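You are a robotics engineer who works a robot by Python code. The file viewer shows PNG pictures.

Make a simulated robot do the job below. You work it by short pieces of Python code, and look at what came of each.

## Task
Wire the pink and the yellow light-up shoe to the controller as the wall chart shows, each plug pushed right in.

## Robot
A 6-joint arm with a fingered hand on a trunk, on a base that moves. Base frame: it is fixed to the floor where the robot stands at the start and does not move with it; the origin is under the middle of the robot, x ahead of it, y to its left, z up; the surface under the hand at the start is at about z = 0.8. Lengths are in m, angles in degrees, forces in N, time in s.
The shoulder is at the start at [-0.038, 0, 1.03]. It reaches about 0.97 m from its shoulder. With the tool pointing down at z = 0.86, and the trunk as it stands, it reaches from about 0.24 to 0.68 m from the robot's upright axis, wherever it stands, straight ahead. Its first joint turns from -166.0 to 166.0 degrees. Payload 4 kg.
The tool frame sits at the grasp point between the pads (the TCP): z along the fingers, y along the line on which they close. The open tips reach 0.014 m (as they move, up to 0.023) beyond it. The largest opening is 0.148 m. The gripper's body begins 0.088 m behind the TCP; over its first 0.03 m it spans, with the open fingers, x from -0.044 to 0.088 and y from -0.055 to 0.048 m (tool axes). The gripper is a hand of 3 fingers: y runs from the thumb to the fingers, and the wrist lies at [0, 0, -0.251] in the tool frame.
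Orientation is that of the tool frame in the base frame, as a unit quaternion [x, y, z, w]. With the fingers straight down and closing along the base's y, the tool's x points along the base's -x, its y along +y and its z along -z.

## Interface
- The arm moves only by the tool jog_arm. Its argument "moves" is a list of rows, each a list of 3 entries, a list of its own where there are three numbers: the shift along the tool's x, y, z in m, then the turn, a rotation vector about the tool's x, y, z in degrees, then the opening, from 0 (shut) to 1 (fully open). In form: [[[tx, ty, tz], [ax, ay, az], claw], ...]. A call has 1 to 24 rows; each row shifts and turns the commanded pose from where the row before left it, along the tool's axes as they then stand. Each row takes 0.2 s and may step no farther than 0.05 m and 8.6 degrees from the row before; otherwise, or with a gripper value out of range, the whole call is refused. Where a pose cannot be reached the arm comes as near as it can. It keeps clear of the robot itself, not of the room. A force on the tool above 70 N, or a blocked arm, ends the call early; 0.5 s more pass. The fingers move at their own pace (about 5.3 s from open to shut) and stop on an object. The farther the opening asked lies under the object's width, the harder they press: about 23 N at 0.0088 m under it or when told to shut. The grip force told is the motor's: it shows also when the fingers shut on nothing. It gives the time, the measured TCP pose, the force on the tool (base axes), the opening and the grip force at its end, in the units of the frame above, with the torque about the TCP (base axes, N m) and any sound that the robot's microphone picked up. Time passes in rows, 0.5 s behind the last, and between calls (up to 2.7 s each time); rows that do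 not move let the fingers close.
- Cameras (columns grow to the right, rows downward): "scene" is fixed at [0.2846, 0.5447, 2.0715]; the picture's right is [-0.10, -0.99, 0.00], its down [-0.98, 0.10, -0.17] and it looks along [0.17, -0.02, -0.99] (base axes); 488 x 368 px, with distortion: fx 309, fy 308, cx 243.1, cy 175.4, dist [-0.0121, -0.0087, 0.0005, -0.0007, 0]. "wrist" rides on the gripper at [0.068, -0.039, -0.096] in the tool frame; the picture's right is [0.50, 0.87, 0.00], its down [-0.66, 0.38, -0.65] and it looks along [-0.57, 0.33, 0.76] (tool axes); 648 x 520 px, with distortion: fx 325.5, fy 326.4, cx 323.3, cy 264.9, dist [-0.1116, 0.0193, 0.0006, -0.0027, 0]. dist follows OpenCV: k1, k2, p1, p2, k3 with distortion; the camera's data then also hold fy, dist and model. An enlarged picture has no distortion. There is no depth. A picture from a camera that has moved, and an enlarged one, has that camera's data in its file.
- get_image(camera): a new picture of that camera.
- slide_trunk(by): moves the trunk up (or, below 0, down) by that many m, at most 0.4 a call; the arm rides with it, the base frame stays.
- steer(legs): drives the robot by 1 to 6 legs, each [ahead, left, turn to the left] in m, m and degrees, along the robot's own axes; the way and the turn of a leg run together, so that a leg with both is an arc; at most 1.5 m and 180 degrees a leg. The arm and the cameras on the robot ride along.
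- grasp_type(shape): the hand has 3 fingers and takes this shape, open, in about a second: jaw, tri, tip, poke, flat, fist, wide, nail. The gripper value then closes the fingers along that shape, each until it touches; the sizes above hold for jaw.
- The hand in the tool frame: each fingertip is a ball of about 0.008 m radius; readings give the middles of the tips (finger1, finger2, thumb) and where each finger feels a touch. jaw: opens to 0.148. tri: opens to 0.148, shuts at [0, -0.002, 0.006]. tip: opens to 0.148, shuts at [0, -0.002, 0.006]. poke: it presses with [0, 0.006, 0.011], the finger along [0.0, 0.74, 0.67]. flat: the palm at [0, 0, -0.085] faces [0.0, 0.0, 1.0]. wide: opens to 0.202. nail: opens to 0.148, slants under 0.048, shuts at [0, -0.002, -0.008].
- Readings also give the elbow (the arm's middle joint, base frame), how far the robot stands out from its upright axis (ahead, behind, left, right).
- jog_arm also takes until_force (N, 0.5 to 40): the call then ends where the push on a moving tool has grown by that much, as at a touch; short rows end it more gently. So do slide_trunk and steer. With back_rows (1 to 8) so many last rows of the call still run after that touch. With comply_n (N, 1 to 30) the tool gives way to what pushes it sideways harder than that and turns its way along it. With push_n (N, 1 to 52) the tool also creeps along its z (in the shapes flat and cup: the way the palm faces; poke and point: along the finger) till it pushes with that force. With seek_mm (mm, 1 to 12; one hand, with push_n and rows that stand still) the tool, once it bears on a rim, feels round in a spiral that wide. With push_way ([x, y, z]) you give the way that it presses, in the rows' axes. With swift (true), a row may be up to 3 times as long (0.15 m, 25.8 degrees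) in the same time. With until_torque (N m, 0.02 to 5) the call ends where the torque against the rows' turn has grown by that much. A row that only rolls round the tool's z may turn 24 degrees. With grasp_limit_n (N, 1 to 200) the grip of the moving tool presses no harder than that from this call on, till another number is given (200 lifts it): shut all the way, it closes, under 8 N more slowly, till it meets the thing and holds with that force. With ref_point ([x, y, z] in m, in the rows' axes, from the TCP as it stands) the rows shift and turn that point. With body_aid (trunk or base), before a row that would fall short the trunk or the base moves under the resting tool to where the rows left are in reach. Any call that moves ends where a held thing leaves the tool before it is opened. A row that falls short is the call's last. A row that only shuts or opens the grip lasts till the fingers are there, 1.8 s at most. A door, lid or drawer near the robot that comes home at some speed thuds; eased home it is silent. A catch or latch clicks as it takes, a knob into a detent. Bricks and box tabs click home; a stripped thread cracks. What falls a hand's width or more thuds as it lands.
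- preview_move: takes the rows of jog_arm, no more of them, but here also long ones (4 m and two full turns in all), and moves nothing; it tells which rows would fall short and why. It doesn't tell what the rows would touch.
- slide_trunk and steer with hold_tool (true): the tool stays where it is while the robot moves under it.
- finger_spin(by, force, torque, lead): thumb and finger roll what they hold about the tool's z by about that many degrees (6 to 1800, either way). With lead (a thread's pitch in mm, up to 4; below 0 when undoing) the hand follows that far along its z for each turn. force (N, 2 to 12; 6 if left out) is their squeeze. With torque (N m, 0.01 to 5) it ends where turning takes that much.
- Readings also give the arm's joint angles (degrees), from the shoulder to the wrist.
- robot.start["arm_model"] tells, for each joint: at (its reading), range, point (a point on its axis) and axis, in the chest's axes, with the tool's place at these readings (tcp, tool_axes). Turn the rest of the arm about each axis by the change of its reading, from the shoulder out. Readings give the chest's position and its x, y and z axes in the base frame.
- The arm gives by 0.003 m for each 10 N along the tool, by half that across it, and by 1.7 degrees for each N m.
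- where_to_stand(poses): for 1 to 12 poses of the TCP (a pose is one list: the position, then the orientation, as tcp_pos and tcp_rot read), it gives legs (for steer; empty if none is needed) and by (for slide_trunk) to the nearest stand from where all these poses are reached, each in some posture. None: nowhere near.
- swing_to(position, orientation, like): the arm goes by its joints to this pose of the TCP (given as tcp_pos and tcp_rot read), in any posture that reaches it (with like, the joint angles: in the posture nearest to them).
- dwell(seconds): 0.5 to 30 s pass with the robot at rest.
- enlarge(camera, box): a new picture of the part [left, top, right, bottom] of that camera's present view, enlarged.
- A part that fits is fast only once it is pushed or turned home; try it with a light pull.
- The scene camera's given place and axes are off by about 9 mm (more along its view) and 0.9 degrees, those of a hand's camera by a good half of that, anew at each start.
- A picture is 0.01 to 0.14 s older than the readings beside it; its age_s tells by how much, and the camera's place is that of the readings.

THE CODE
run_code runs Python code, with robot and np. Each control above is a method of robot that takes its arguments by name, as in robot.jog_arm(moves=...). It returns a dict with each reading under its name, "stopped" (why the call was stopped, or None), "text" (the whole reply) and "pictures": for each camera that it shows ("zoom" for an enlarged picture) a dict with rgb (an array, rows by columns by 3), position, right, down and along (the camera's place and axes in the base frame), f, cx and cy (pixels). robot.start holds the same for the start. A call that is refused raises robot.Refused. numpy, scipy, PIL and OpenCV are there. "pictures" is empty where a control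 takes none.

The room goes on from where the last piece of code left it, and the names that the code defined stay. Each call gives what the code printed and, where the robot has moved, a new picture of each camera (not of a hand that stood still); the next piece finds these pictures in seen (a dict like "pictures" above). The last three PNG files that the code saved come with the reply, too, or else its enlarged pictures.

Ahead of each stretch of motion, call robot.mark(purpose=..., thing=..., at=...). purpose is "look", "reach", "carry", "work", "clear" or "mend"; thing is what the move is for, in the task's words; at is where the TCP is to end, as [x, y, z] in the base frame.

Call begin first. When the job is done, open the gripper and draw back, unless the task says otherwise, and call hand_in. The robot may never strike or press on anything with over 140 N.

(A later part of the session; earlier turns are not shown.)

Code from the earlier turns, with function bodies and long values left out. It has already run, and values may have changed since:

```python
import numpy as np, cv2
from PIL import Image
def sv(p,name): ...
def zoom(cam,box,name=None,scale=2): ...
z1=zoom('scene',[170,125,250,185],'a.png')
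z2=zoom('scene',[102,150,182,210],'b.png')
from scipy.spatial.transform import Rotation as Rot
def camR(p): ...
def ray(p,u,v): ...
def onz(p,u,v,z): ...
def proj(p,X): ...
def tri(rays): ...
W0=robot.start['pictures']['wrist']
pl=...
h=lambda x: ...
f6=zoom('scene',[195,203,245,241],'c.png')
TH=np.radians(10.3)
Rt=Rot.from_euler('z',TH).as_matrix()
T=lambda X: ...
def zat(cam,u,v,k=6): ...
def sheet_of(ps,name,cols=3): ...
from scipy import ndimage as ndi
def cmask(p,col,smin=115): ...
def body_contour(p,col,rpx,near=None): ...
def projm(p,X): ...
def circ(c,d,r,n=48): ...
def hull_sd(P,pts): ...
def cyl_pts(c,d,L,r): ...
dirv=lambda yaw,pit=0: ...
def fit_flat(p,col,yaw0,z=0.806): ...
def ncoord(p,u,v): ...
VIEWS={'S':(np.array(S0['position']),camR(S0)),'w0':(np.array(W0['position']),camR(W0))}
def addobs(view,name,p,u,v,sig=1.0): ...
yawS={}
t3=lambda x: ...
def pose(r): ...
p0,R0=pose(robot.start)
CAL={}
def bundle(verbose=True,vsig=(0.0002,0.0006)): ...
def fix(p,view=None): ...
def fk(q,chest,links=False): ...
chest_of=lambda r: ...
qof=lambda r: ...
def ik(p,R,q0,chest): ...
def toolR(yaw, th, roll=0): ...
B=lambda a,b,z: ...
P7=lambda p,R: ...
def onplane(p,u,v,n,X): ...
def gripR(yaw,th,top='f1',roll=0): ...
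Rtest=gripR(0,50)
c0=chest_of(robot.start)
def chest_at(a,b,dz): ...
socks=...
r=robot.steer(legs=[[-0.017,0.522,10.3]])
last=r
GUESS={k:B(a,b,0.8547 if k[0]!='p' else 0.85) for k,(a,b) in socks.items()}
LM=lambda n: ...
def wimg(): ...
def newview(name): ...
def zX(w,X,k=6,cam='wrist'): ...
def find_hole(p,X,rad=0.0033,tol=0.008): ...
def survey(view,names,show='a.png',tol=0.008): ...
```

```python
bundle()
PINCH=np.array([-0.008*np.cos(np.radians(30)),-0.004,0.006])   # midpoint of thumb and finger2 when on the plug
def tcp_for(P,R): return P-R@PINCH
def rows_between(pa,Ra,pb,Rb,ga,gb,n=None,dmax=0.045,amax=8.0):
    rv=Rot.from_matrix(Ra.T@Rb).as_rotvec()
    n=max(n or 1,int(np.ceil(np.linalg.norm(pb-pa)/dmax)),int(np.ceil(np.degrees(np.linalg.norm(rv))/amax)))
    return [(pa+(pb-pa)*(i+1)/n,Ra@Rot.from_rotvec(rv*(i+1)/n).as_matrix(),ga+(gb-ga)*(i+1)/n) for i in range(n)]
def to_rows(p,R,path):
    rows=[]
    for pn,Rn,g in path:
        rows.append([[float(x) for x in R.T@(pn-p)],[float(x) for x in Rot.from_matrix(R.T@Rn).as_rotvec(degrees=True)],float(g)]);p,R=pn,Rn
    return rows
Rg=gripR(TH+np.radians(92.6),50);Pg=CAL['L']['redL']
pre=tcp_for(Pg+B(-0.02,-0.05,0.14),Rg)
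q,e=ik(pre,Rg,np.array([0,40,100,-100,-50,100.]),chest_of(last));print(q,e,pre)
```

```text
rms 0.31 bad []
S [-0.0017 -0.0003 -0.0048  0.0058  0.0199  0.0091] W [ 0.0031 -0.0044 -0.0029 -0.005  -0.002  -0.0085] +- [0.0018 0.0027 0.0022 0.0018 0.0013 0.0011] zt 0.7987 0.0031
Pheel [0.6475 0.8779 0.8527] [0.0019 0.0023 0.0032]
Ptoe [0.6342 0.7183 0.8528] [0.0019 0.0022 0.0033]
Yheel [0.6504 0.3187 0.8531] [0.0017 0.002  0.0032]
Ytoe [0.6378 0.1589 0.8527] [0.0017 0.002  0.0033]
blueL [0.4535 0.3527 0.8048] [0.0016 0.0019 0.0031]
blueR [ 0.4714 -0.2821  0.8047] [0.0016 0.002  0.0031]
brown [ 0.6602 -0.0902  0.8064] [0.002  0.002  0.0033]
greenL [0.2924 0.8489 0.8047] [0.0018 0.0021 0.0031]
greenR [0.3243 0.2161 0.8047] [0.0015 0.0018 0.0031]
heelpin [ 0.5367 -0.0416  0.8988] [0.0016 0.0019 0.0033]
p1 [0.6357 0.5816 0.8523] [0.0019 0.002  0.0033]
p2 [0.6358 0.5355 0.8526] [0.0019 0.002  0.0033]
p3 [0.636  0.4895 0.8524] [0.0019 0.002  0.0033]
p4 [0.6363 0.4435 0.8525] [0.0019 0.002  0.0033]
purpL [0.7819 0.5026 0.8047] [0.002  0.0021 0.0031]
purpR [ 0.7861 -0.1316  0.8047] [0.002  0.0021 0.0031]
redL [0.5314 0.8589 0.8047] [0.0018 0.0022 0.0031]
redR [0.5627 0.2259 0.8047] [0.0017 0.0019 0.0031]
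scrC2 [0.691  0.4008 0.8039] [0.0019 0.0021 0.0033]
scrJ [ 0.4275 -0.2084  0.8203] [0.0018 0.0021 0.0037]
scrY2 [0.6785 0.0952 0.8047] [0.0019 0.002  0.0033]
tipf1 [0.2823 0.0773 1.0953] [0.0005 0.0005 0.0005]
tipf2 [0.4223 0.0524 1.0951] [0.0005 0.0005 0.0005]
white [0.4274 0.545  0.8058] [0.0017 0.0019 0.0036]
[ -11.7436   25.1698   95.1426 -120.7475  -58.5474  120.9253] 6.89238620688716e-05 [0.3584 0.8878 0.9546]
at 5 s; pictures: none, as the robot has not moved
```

View /workdir/runs/start0/a.png

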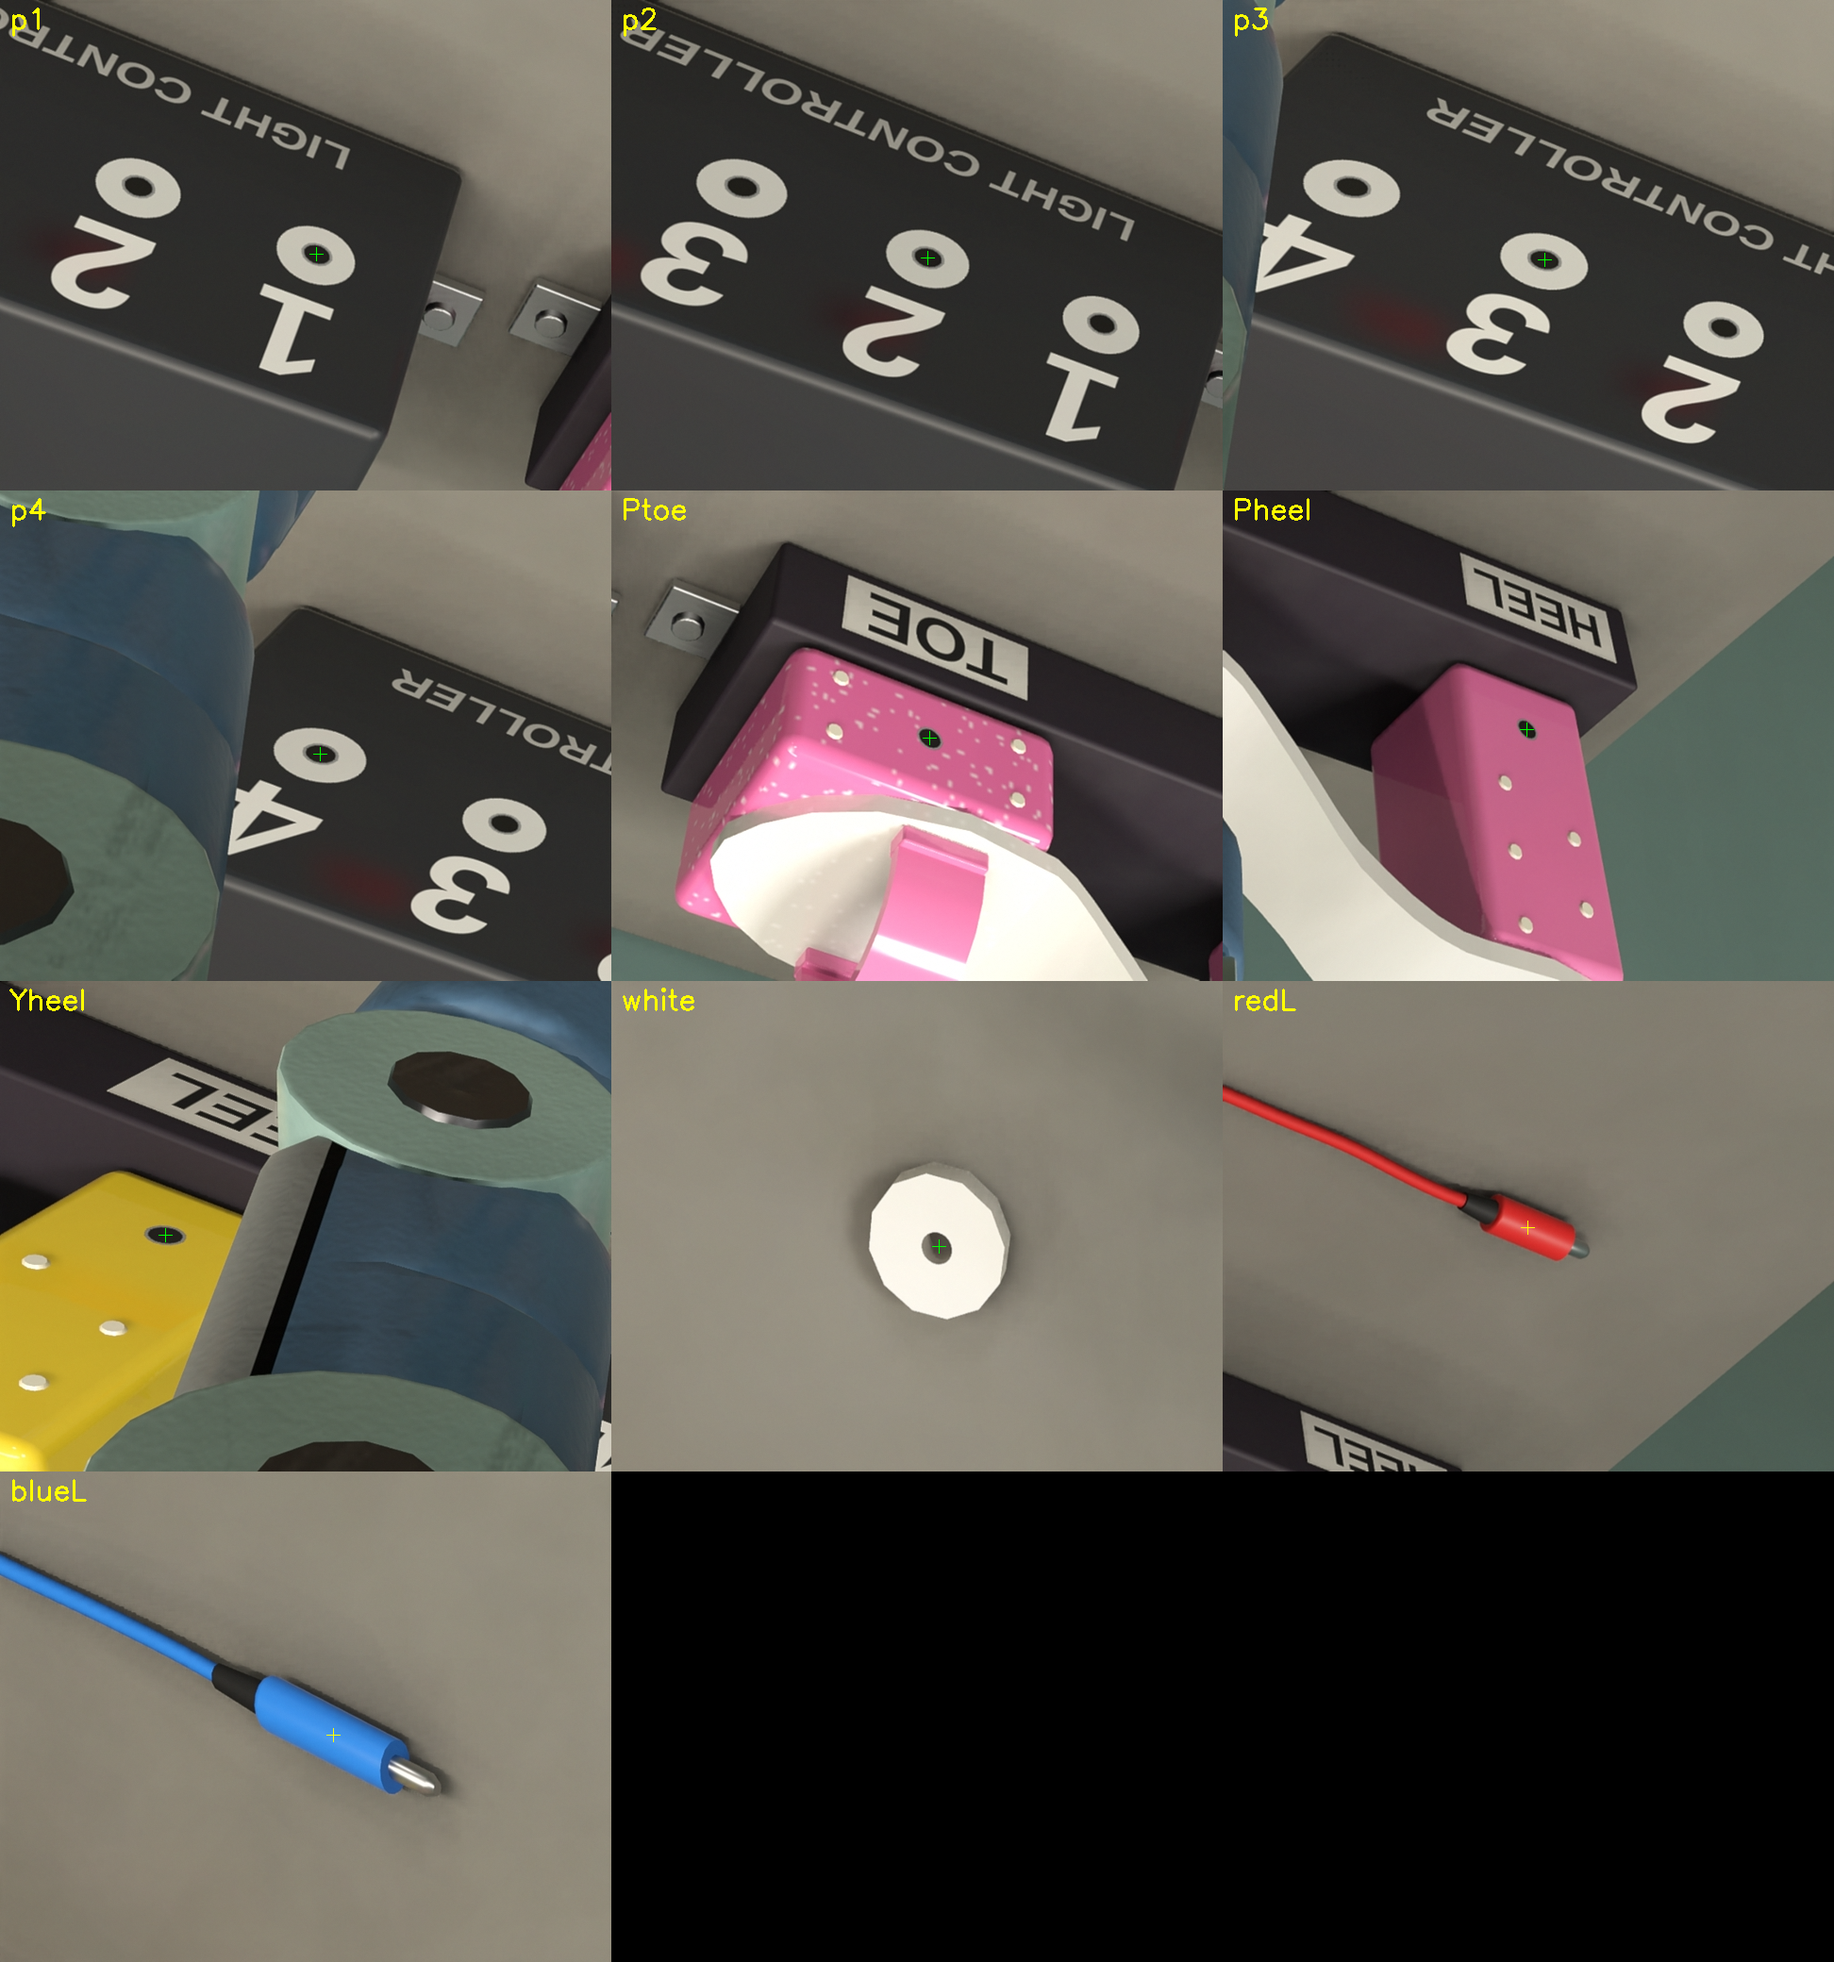

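```python
BOX={'table':([0.257,-0.8,0.7],[0.84,0.965,0.799]),'wall':([0.836,-2,0],[1,2,3]),'chart':([0.828,0.28,0.95],[1,0.85,1.3]),
'ctrl':([0.636,0.413,0.8],[0.746,0.613,0.9]),
'Pplinth':([0.628,0.667,0.8],[0.72,0.92,0.835]),'Pheel':([0.645,0.85,0.8],[0.705,0.91,0.94]),'Parch':([0.645,0.79,0.8],[0.705,0.85,0.935]),'Ptoe':([0.634,0.675,0.8],[0.715,0.79,0.885]),'Pstrap':([0.642,0.71,0.8],[0.71,0.745,0.925]),
'Yplinth':([0.632,0.108,0.8],[0.724,0.36,0.835]),'Yheel':([0.648,0.29,0.8],[0.708,0.35,0.94]),'Yarch':([0.65,0.23,0.8],[0.708,0.29,0.935]),'Ytoe':([0.637,0.115,0.8],[0.718,0.23,0.885]),'Ystrap':([0.643,0.15,0.8],[0.712,0.185,0.925]),
'looseheel':([0.515,-0.063,0.8],[0.558,-0.02,0.9]),'sample':([0.69,-0.45,0.8],[0.81,-0.195,0.93]),'jig':([0.3,-0.46,0.8],[0.44,-0.19,0.825]),'last':([0.51,-0.45,0.8],[0.575,-0.18,0.9])}
def hand_spheres(g):
    r=0.008+0.074*g;S=[]
    for i,a in enumerate((30,150,-90)):
        e=dirv(np.radians(a));k=(r-0.008)/0.074
        for rr,z,rad,nm in [(r,0.006,0.008,'tip'),(0.021+k*0.057,-0.01-0.004*k,0.0095,'dip'),(0.036+k*0.03,-0.04-0.005*k,0.011,'pip'),(0.037,-0.088,0.014,'mcp')]:
            S.append((e*rr+[0,0,z],rad,nm+str(i)))
    for a in range(0,360,30): S.append((dirv(np.radians(a))*0.033+[0,0,-0.102],0.016,'palm'))
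    S+=[(np.array([0,0,-0.135]),0.046,'body'),(np.array([0,0,-0.18]),0.045,'flange'),(np.array([0,0,-0.251]),0.068,'wrist'),(np.array([0.073,-0.042,-0.103]),0.02,'cam')]
    return S
def clear(p,R,g,skip=()):
    best=(9,None,None)
    for c,rad,nm in hand_spheres(g):
        X=T(p+R@c)
        for k,(lo,hi) in BOX.items():
            if k in skip or (k,nm[:3]) in skip: continue
            d=np.maximum(np.array(lo)-X,X-np.array(hi));d=(np.linalg.norm(np.maximum(d,0)) if d.max()>0 else d.max())-rad
            if d<best[0]:best=(round(float(d),4),nm,k)
    return best
qa=qof(last)
for s in np.linspace(0,1,11):
    p_,R_=fk(qa+(q-qa)*s,chest_of(last));print(round(s,1),T(p_),clear(p_,R_,1))
```

```text
0.0 [0.3677 0.6004 1.1011] (0.2656, 'tip1', 'Pstrap')
0.1 [0.4461 0.5732 1.0915] (0.2223, 'tip1', 'ctrl')
0.2 [0.5203 0.5601 1.0951] (0.2086, 'tip0', 'ctrl')
0.3 [0.5856 0.5663 1.1052] (0.1671, 'tip0', 'Pstrap')
0.4 [0.6372 0.5928 1.1141] (0.1284, 'tip1', 'chart')
0.5 [0.6701 0.6362 1.1146] (0.1015, 'tip1', 'chart')
0.6 [0.6809 0.6891 1.1024] (0.0882, 'tip1', 'chart')
0.7 [0.6678 0.7419 1.0762] (0.0694, 'tip2', 'Pstrap')
0.8 [0.632  0.7846 1.0387] (0.0545, 'tip2', 'Parch')
0.9 [0.5776 0.8088 0.9957] (0.047, 'tip1', 'Parch')
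1.0 [0.5114 0.8094 0.9546] (0.0532, 'tip1', 'Ptoe')
at 5 s; pictures: none, as the robot has not moved
```

```python
pre=tcp_for(Pg+B(-0.05,-0.06,0.18),Rg)
q,e=ik(pre,Rg,q,chest_of(last))
print(min(clear(*fk(qa+(q-qa)*s,chest_of(last)),1) for s in np.linspace(0,1,21)))
like7=lambda q:[float(x) for x in np.insert(q,2,0)]
r=robot.swing_to(position=P7(pre,Rg)[:3],orientation=P7(pre,Rg)[3:],like=like7(q));print(r['text']);last=r
print(pre,Rot.from_matrix(Rg).as_quat())
W2,Z2=survey('w2',['p1','p2','Ptoe','Pheel','white','redL','greenL'],tol=0.012)
```

```text
(0.0695, 'tip1', 'Parch')
clock: 9.3
tcp_pos: [0.3301, 0.8728, 0.9939]
tcp_rot: [0.361, 0.831, 0.34, -0.251]
force: [0.8, -0.4, -0.7]
wrist_torque: [0.02, 0.03, 0.01]
grip_width: 0.148
finger_force: 0.0
shape: jaw
fingertips: [[0.0711, 0.0409, 0.0062], [-0.0711, 0.0415, 0.0062], [0.0003, -0.0821, 0.0059]]
joint angles: [-11.4, 17.7, 0.0, 100.6, -121.8, -59.9, 122.7]
elbow: [0.1028, 0.5734, 1.3425]
trunk travel left (down, up): [-0.181, 0.136]
robot x, y, heading: [-0.062, 0.5148, 9.8]
stands out: [0.53, 0.312, 0.354, 0.26]
chest position: [-0.1287, 0.5058, 1.0362]
chest axes: [[0.9689, 0.1639, -0.1856], [-0.1668, 0.986, 0.0], [0.183, 0.0309, 0.9826]]
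[0.3307 0.8726 0.9946] [ 0.3621  0.8308  0.3399 -0.2511]
Ptoe off mm 5.2 axes [0.0022 0.0038]
Pheel off mm 5.3 axes [0.0022 0.0034]
redL [0.5293 0.8631 0.8047] 92.9 0.0256 0.006 0.45
at 9 s; pictures: scene, wrist, a.png
```

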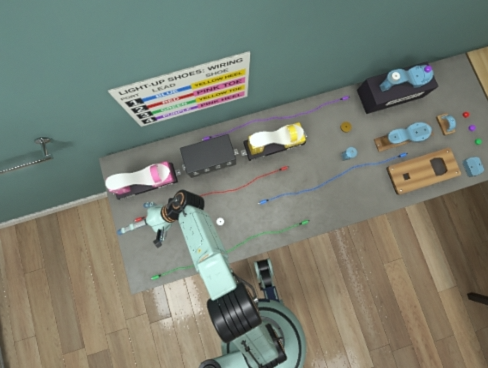

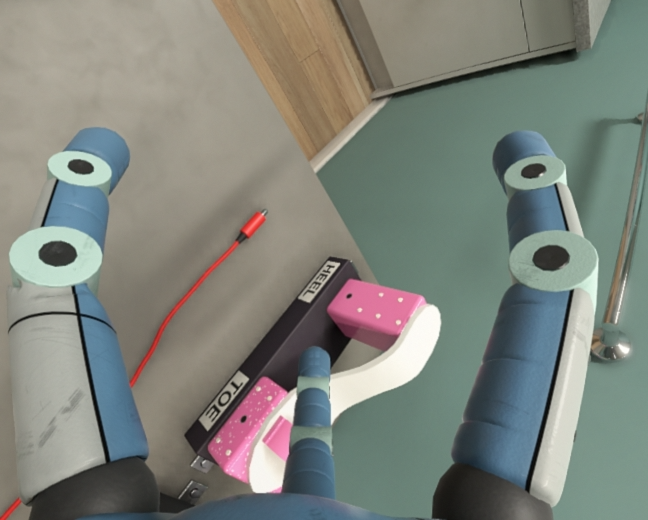

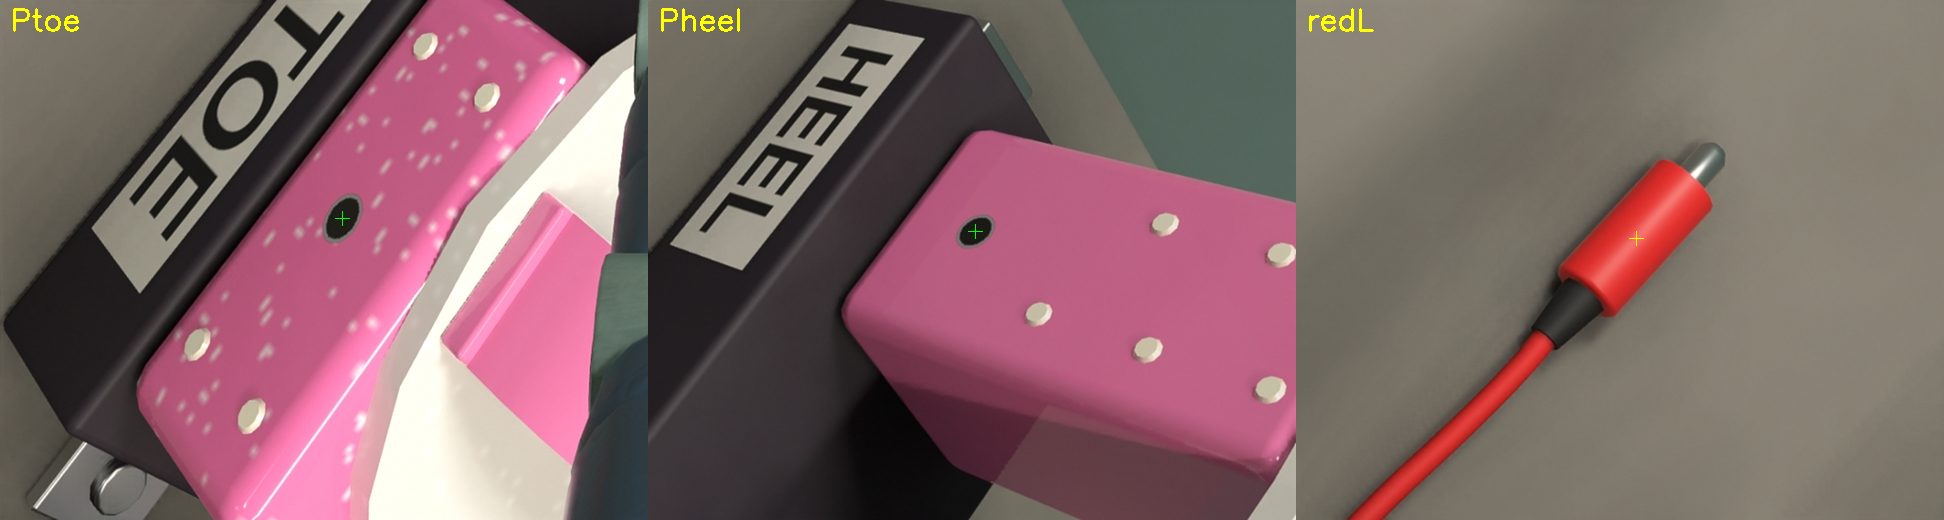

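```python
bundle(False)
for n in ['redL','Ptoe','Pheel']:print(n,T(LM(n)),CAL['SD'][n])
CMD=[pre.copy(),Rg.copy(),1.0]
def brief(r):
    ls=r['text'].split('\n');print('\n'.join(l for l in ls if not l.startswith(('elbow','trunk','stands','chest','shape','robot x'))))
def run(path,show=True,**kw):
    global last
    for i in range(0,len(path),24):
        seg=path[i:i+24]
        r=robot.jog_arm(moves=to_rows(CMD[0],CMD[1],seg),**kw);last=r
        CMD[:]=[seg[-1][0].copy(),seg[-1][1].copy(),seg[-1][2]]
        if r['stopped']:break
    p,R=pose(r)
    if show: brief(r)
    print('stopped:',r['stopped'],'| T',T(p),'err mm',(T(p-CMD[0])*1000).round(1),'deg',Rot.from_matrix(R@CMD[1].T).as_rotvec(degrees=True).round(2),'F',T(r['force']).round(1))
    if r['stopped']: CMD[0],CMD[1]=p,R
    return r
def ease(pa,Ra,pb,Rb,ga,gb,n):
    rv=Rot.from_matrix(Ra.T@Rb).as_rotvec();out=[]
    for i in range(n):
        t=(i+1)/n;s=t*t*(3-2*t)
        out.append((pa+(pb-pa)*s,Ra@Rot.from_rotvec(rv*s).as_matrix(),ga+(gb-ga)*t))
    return out
yaw=TH+np.radians(92.8);Rg=gripR(yaw,50)
Pp=LM('redL')-dirv(yaw)*0.007+[0,0,0.002]
path=ease(CMD[0],CMD[1],tcp_for(Pp+[0,0,0.03],Rg),Rg,1,0.2,21)
print(min(clear(*x) for x in path))
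r=run(path)
```

```text
rms 0.32 bad []
S [-0.0035 -0.     -0.0089  0.006   0.0195  0.0085] W [ 0.005  -0.0013 -0.005  -0.0052 -0.0016 -0.0091] +- [0.0007 0.0009 0.0015 0.0017 0.0011 0.001 ] zt 0.8022 0.0015
redL [0.5312 0.8613 0.8082] [0.0009 0.0012 0.0015]
Ptoe [0.6341 0.7208 0.8564] [0.0011 0.0009 0.0016]
Pheel [0.6474 0.8808 0.856 ] [0.0011 0.0012 0.0016]
(0.0305, 'tip2', 'table')
clock: 14.0
tcp_pos: [0.3688, 0.9366, 0.8488]
tcp_rot: [0.361, 0.831, 0.342, -0.251]
force: [0.6, 0.6, 0.0]
wrist_torque: [-0.01, 0.04, 0.0]
grip_width: 0.0303
finger_force: 0.1
fingertips: [[0.0182, 0.0116, 0.0042], [-0.0177, 0.0112, 0.0035], [-0.0003, -0.0185, 0.0044]]
joint angles: [-15.5, 38.9, 0.0, 89.7, -114.5, -52.0, 113.6]
joints allow a turn about the tool's z of: [50.0, -280.0]
stopped: None | T [0.5303 0.8556 0.8488] err mm [-1.2  0.7 -1.4] deg [ 0.22 -0.14 -0.15] F [0.7 0.5 0. ]
at 14 s; pictures: scene, wrist
```

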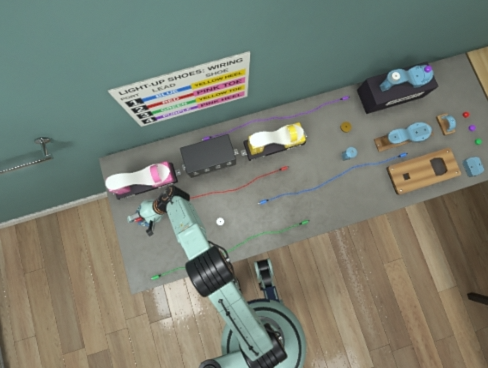

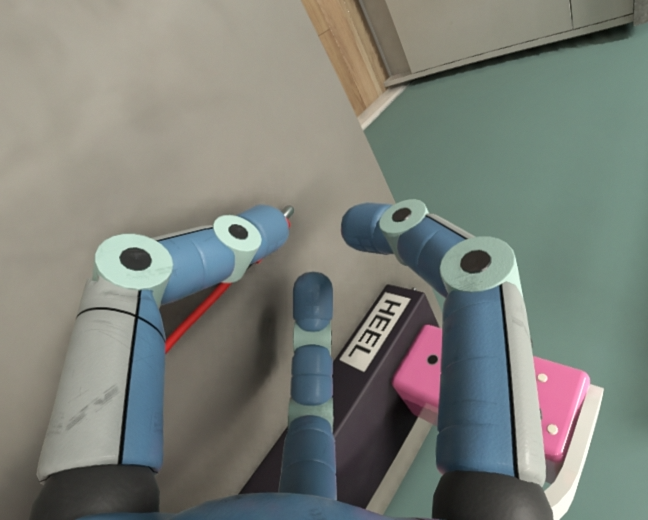

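```python
W3,Z3=survey('w3',['Pheel'],show=None)
bundle(False)
p3,R3=pose(last);Wf=fix(W3)
for ang,sg,pix in [(30,-1,[(402,214),(476,261)]),(-90,1,[(237.5,231),(135,258)])]:
    e=dirv(np.radians(ang));n=dirv(np.radians(ang+90))*sg
    for q_ in pix:
        Xw=onplane(Wf,*q_,R3@n,p3+R3@n*0.009);X=R3.T@(Xw-p3);print(ang,round(X@e,4),round(X[2],4),'world z of joint centre',(Xw-R3@n*0.009)[2].round(4))
for t in last['fingertips']:print(T(p3+R3@t))
Wf0=fix(W0)
for ang,sg,pix in [(30,-1,[(533,171),(549,259)]),(-90,1,[(81,166),(59,254)])]:
    e=dirv(np.radians(ang));n=dirv(np.radians(ang+90))*sg
    for q_ in pix:
        X=R0.T@(onplane(Wf0,*q_,R0@n,p0+R0@n*0.009)-p0);print(ang,round(X@e,4),round(X[2],4))
def draw(p,items,name,scale=2):
    im=cv2.resize(p['rgb'],None,fx=scale,fy=scale,interpolation=cv2.INTER_CUBIC);pf=fix(p)
    for X,col in items:
        uv=(projm(pf,X)+0.5)*scale-0.5
        if uv.ndim==1: cv2.drawMarker(im,tuple(int(round(x)) for x in uv),col,0,15,1)
        else: cv2.polylines(im,[np.round(uv*16).astype(np.int32)],True,col,1,cv2.LINE_AA,4)
    Image.fromarray(im).save(name)
def tipc(r,w):
    p,R=pose(r);out=[]
    for t in r['fingertips']:
        c=p+R@t;d=c-fix(w)['position'];out.append((circ(c,d/np.linalg.norm(d),0.008),(255,255,0)))
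    return out
zz=zoom('wrist',[205,160,435,345])
c=LM('redL');d=dirv(yaw)
draw(zz,tipc(last,W3)+[(circ(c+d*0.013,d,0.006),(0,255,0)),(circ(c-d*0.013,d,0.006),(0,255,0)),(c+d*0.022,(0,255,0))],'a.png')
zoom('scene',[115,180,195,240],'b.png');
```

```text
Pheel off mm 1.3 axes [0.003  0.0034]
rms 0.34 bad []
S [-0.0031  0.0001 -0.009   0.0061  0.019   0.0088] W [ 0.0055 -0.0017 -0.0045 -0.0051 -0.0023 -0.009 ] +- [0.0007 0.0008 0.0015 0.0015 0.001  0.001 ] zt 0.8013 0.0014
30 0.0393 -0.0136 world z of joint centre 0.8877
30 0.0522 -0.0434 world z of joint centre 0.9167
-90 0.03 -0.0171 world z of joint centre 0.8481
-90 0.0505 -0.0426 world z of joint centre 0.8565
[0.5304 0.8726 0.8627]
[0.549  0.8529 0.8391]
[0.5146 0.8521 0.8386]
30 0.0779 -0.0181
30 0.0665 -0.0491
-90 0.0781 -0.0173
-90 0.0655 -0.0484
at 14 s; pictures: a.png, b.png
```

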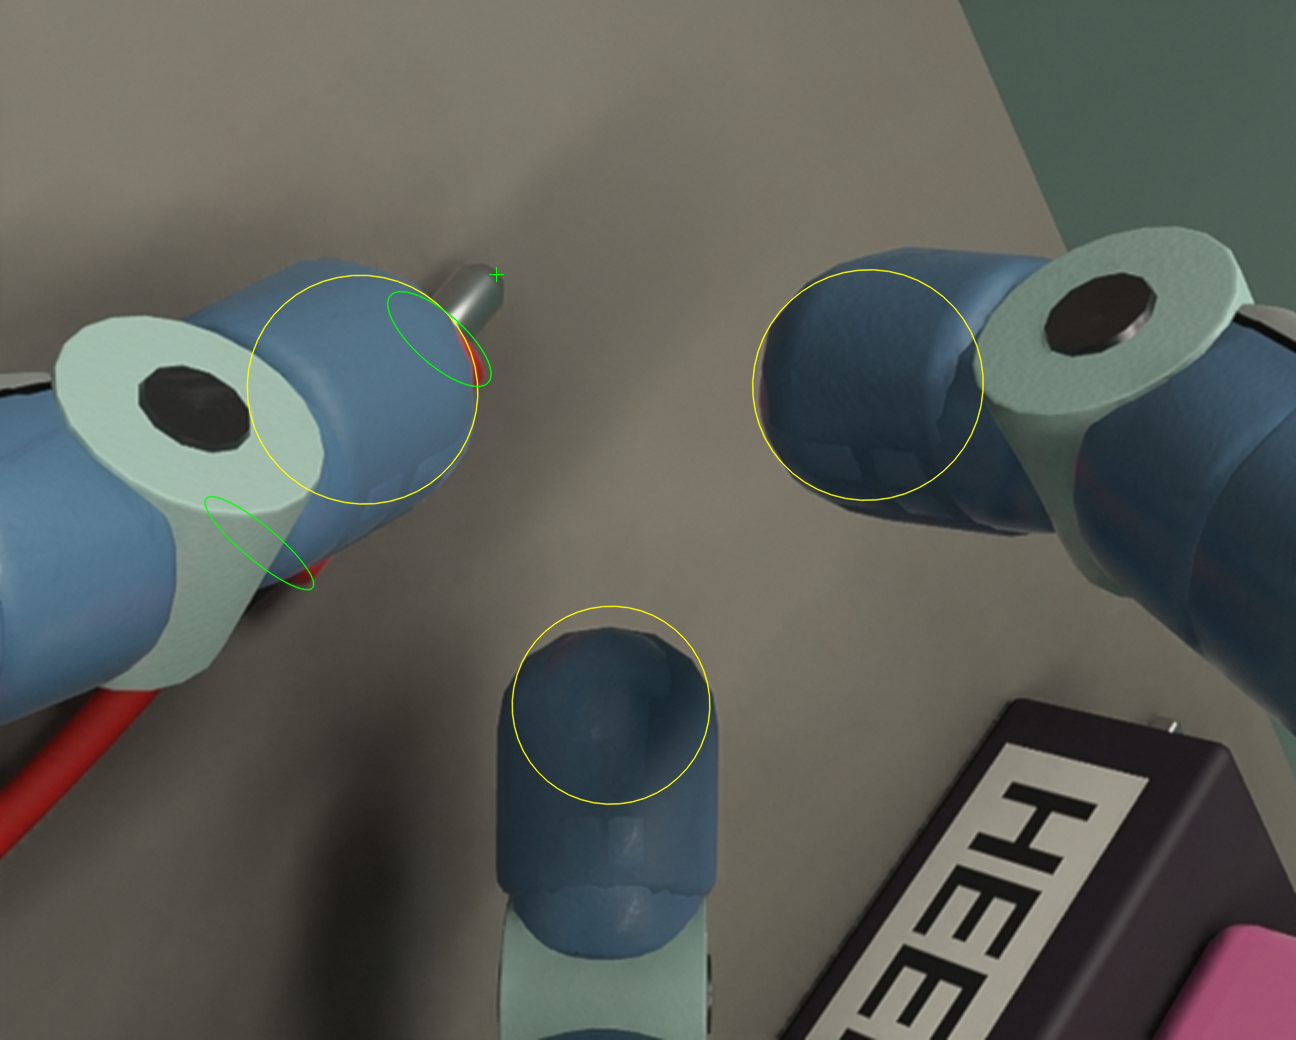

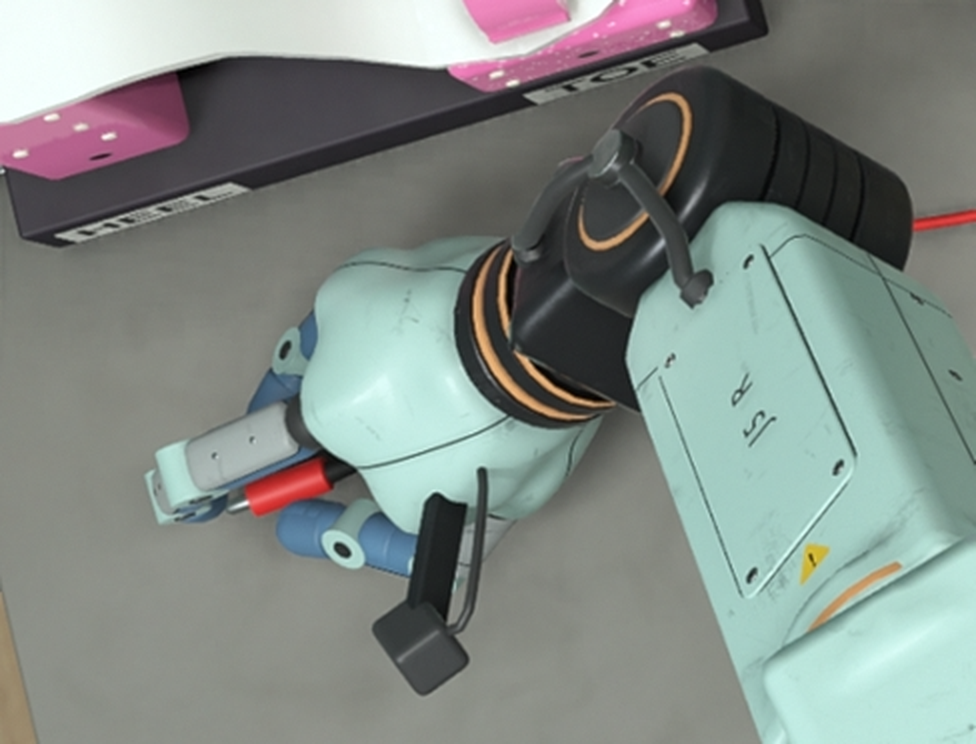

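```python
def steps(vs,g=None):
    p=CMD[0].copy();out=[]
    for v in vs:
        p=p+np.asarray(v,float);out.append((p.copy(),CMD[1].copy(),CMD[2] if g is None else g))
    return out
DN=np.array([0,0,-1.])
r=run(steps([DN*x for x in [0.005,0.005,0.005,0.004,0.003,0.002,0.0015]+[0.001]*9]),until_force=2.5)
def tips(r):
    p,R=pose(r);return np.array([T(p+R@t) for t in r['fingertips']])
print(tips(r))
zoom('wrist',[205,160,435,345],'a.png');
```

```text
clock: 17.0
tcp_pos: [0.37, 0.9351, 0.8232]
tcp_rot: [0.362, 0.831, 0.341, -0.25]
force: [-0.1, 0.5, 0.4]
wrist_torque: [-0.01, -0.04, -0.02]
grip_width: 0.0297
finger_force: 0.0
fingertips: [[0.0186, 0.011, 0.0062], [-0.0197, 0.0101, 0.0064], [-0.0002, -0.0218, 0.0067]]
touch: [-, -, [-0.0052, -0.0241, 0.0159]]
joint angles: [-15.3, 41.9, 0.0, 89.2, -112.7, -51.1, 110.5]
joints allow a turn about the tool's z of: [60.0, -280.0]
stopped in row 13: the force on the tool changed by as much as was asked; the commanded pose now lies on the row's line, as far along as the tool got
stopped: stopped in row 13: the force on the tool changed by as much as was asked; the commanded pose now lies on the row's line, as far along as the tool got | T [0.5312 0.8539 0.8232] err mm [-0.3 -1.   7.5] deg [ 0.05 -0.16 -0.25] F [-0.   0.5  0.4]
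[[0.5306 0.8725 0.8358]
 [0.55   0.8519 0.8099]
 [0.5126 0.8511 0.8104]]
at 17 s; pictures: scene, wrist, a.png
```

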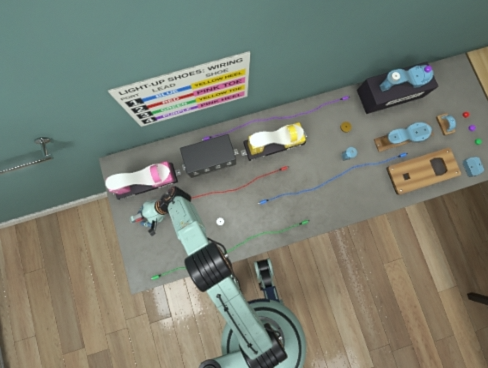

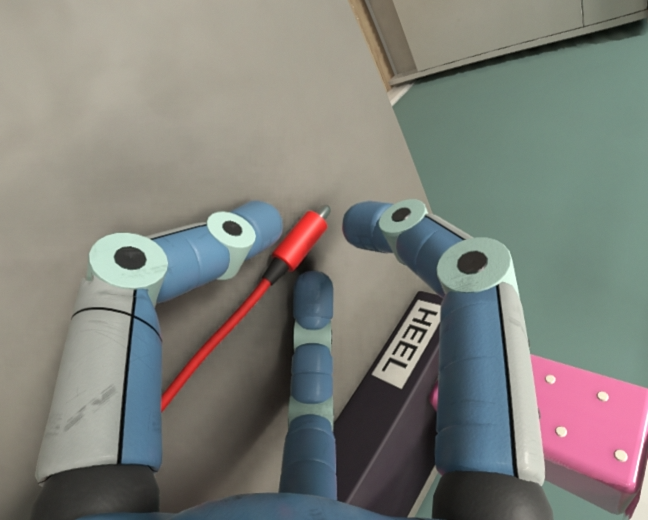

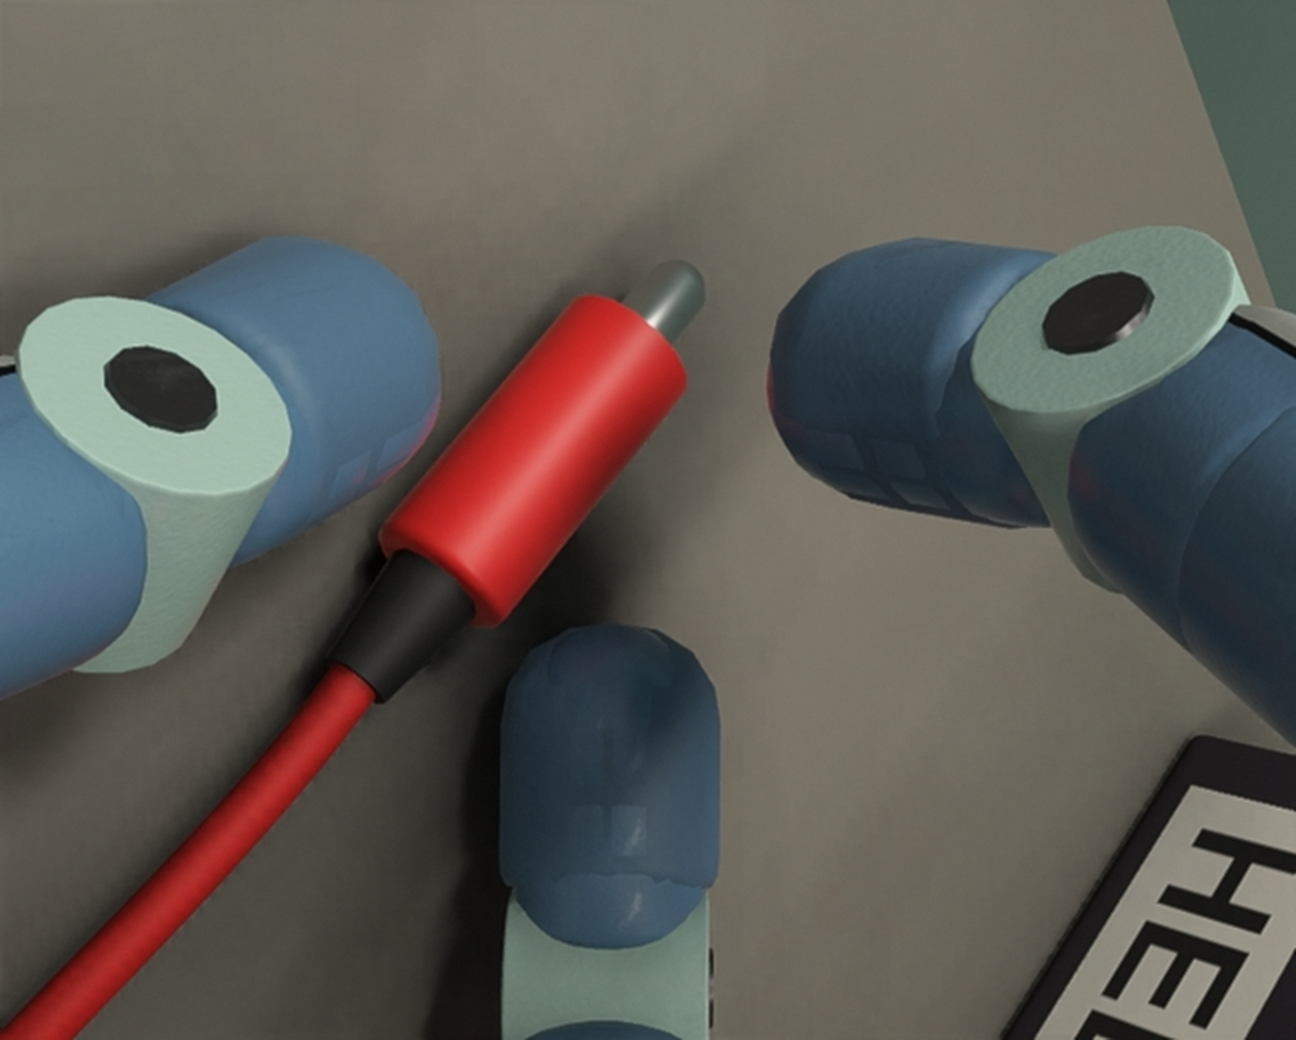

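```python
print('touch z',T(pose(last)[0]+pose(last)[1]@np.array([-0.0052,-0.0241,0.0159])), last.get('touch'))
r=run(steps([DN*0.0008]*3+[DN*0]*2,g=0.13));print(tips(r))
r=run(steps([DN*0.0003]*2+[DN*0]*4,g=0.0),grasp_limit_n=7);print(tips(r))
zoom('wrist',[205,160,435,345],'a.png');
```

```text
touch z [0.513  0.8546 0.8002] [None, None, [-0.0052, -0.0241, 0.0159]]
clock: 18.6
tcp_pos: [0.3703, 0.937, 0.8195]
tcp_rot: [0.361, 0.831, 0.341, -0.251]
force: [-0.2, 0.3, 1.6]
mean force: [-0.65, 0.28, 1.37]
wrist_torque: [0.0, -0.01, -0.02]
grip_width: 0.0186
finger_force: 0.0
fingertips: [[0.0146, 0.0086, 0.0063], [-0.015, 0.0086, 0.0063], [0.0002, -0.0175, 0.0055]]
touch: [-, -, [-0.0051, -0.0185, 0.0157]]
joint angles: [-15.4, 42.2, 0.0, 89.1, -112.6, -51.0, 110.4]
joints allow a turn about the tool's z of: [60.0, -280.0]
stopped: None | T [0.5319 0.8557 0.8195] err mm [ 0.6  1.8 -1.3] deg [0.07 0.06 0.13] F [-0.1  0.3  1.6]
[[0.5313 0.8714 0.8285]
 [0.5469 0.8556 0.8088]
 [0.5167 0.8537 0.8094]]
clock: 20.6
tcp_pos: [0.3704, 0.9371, 0.8191]
tcp_rot: [0.361, 0.831, 0.341, -0.251]
force: [-0.1, 0.2, 0.6]
mean force: [-0.06, -0.08, -0.37]
wrist_torque: [-0.03, 0.03, 0.0]
grip_width: 0.0078
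finger_force: 4.5
fingertips: [[0.0033, 0.0008, 0.0041], [-0.0089, 0.0072, 0.0061], [0.0, -0.0128, 0.0059]]
touch: [-, [-0.007, 0.0012, 0.0069], [-0.0044, -0.0086, 0.0067]]
joint angles: [-15.4, 42.3, 0.0, 89.1, -112.5, -51.0, 110.3]
joints allow a turn about the tool's z of: [60.0, -280.0]
stopped: None | T [0.532  0.8558 0.8191] err mm [ 0.8  1.9 -1.1] deg [0.07 0.06 0.13] F [-0.1  0.2  0.6]
[[0.5308 0.861  0.819 ]
 [0.5426 0.8583 0.8121]
 [0.5209 0.8557 0.8104]]
at 21 s; pictures: scene, wrist, a.png
```

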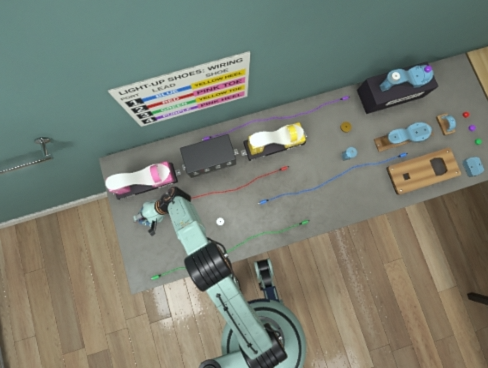

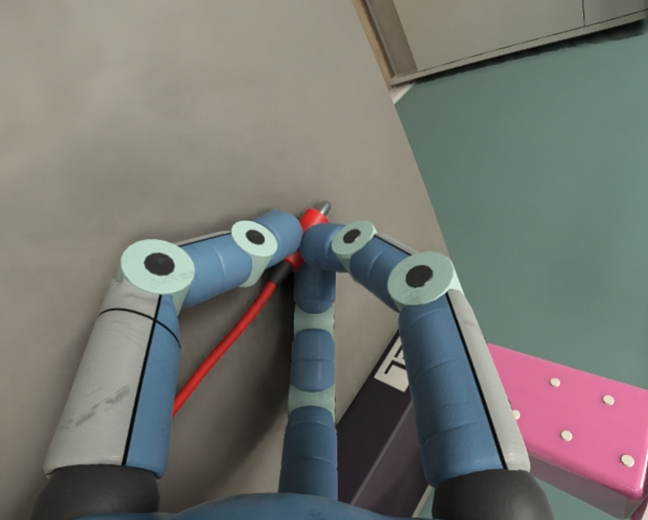

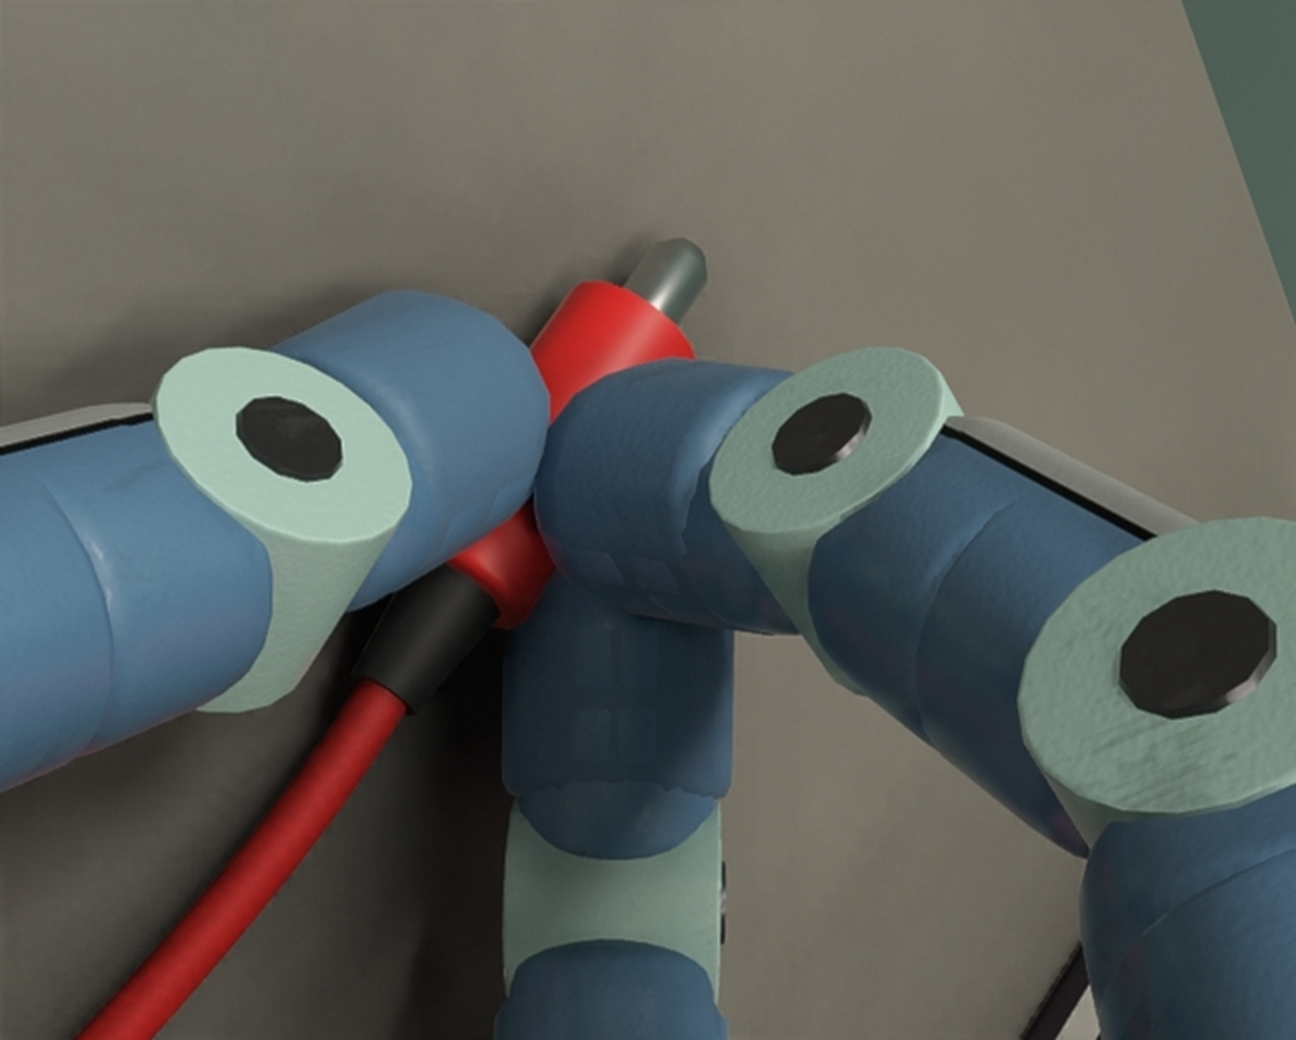

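```python
UP=-DN
robot.mark(purpose='carry',thing='red lead plug to the pink toe',at=[float(x) for x in LM('Ptoe')+B(-0.018,0,0.012)])
r=run(steps([UP*0,UP*0,UP*0.002,UP*0.004,UP*0.006,UP*0.008]),grasp_limit_n=14);print(tips(r))
zoom('wrist',[205,160,435,345],'a.png');
```

```text
clock: 22.1
tcp_pos: [0.3689, 0.9364, 0.8384]
tcp_rot: [0.361, 0.831, 0.341, -0.25]
force: [0.6, 0.2, -0.7]
wrist_torque: [0.01, 0.02, -0.02]
grip_width: 0.0001
finger_force: 10.7
fingertips: [[0.0028, 0.0036, 0.0055], [-0.0115, 0.0059, 0.0064], [0.0002, -0.0094, 0.0073]]
joint angles: [-15.5, 40.1, 0.0, 89.7, -113.7, -51.5, 112.2]
joints allow a turn about the tool's z of: [60.0, -280.0]
stopped in row 6: the held thing left the tool; the commanded pose is now the measured one
stopped: stopped in row 6: the held thing left the tool; the commanded pose is now the measured one | T [0.5304 0.8553 0.8384] err mm [-0.8  1.5 -1.8] deg [ 0.03 -0.04  0.1 ] F [ 0.6  0.1 -0.7]
[[0.5318 0.8624 0.8381]
 [0.5412 0.8563 0.829 ]
 [0.5221 0.8577 0.8302]]
at 22 s; pictures: scene, wrist, a.png
```

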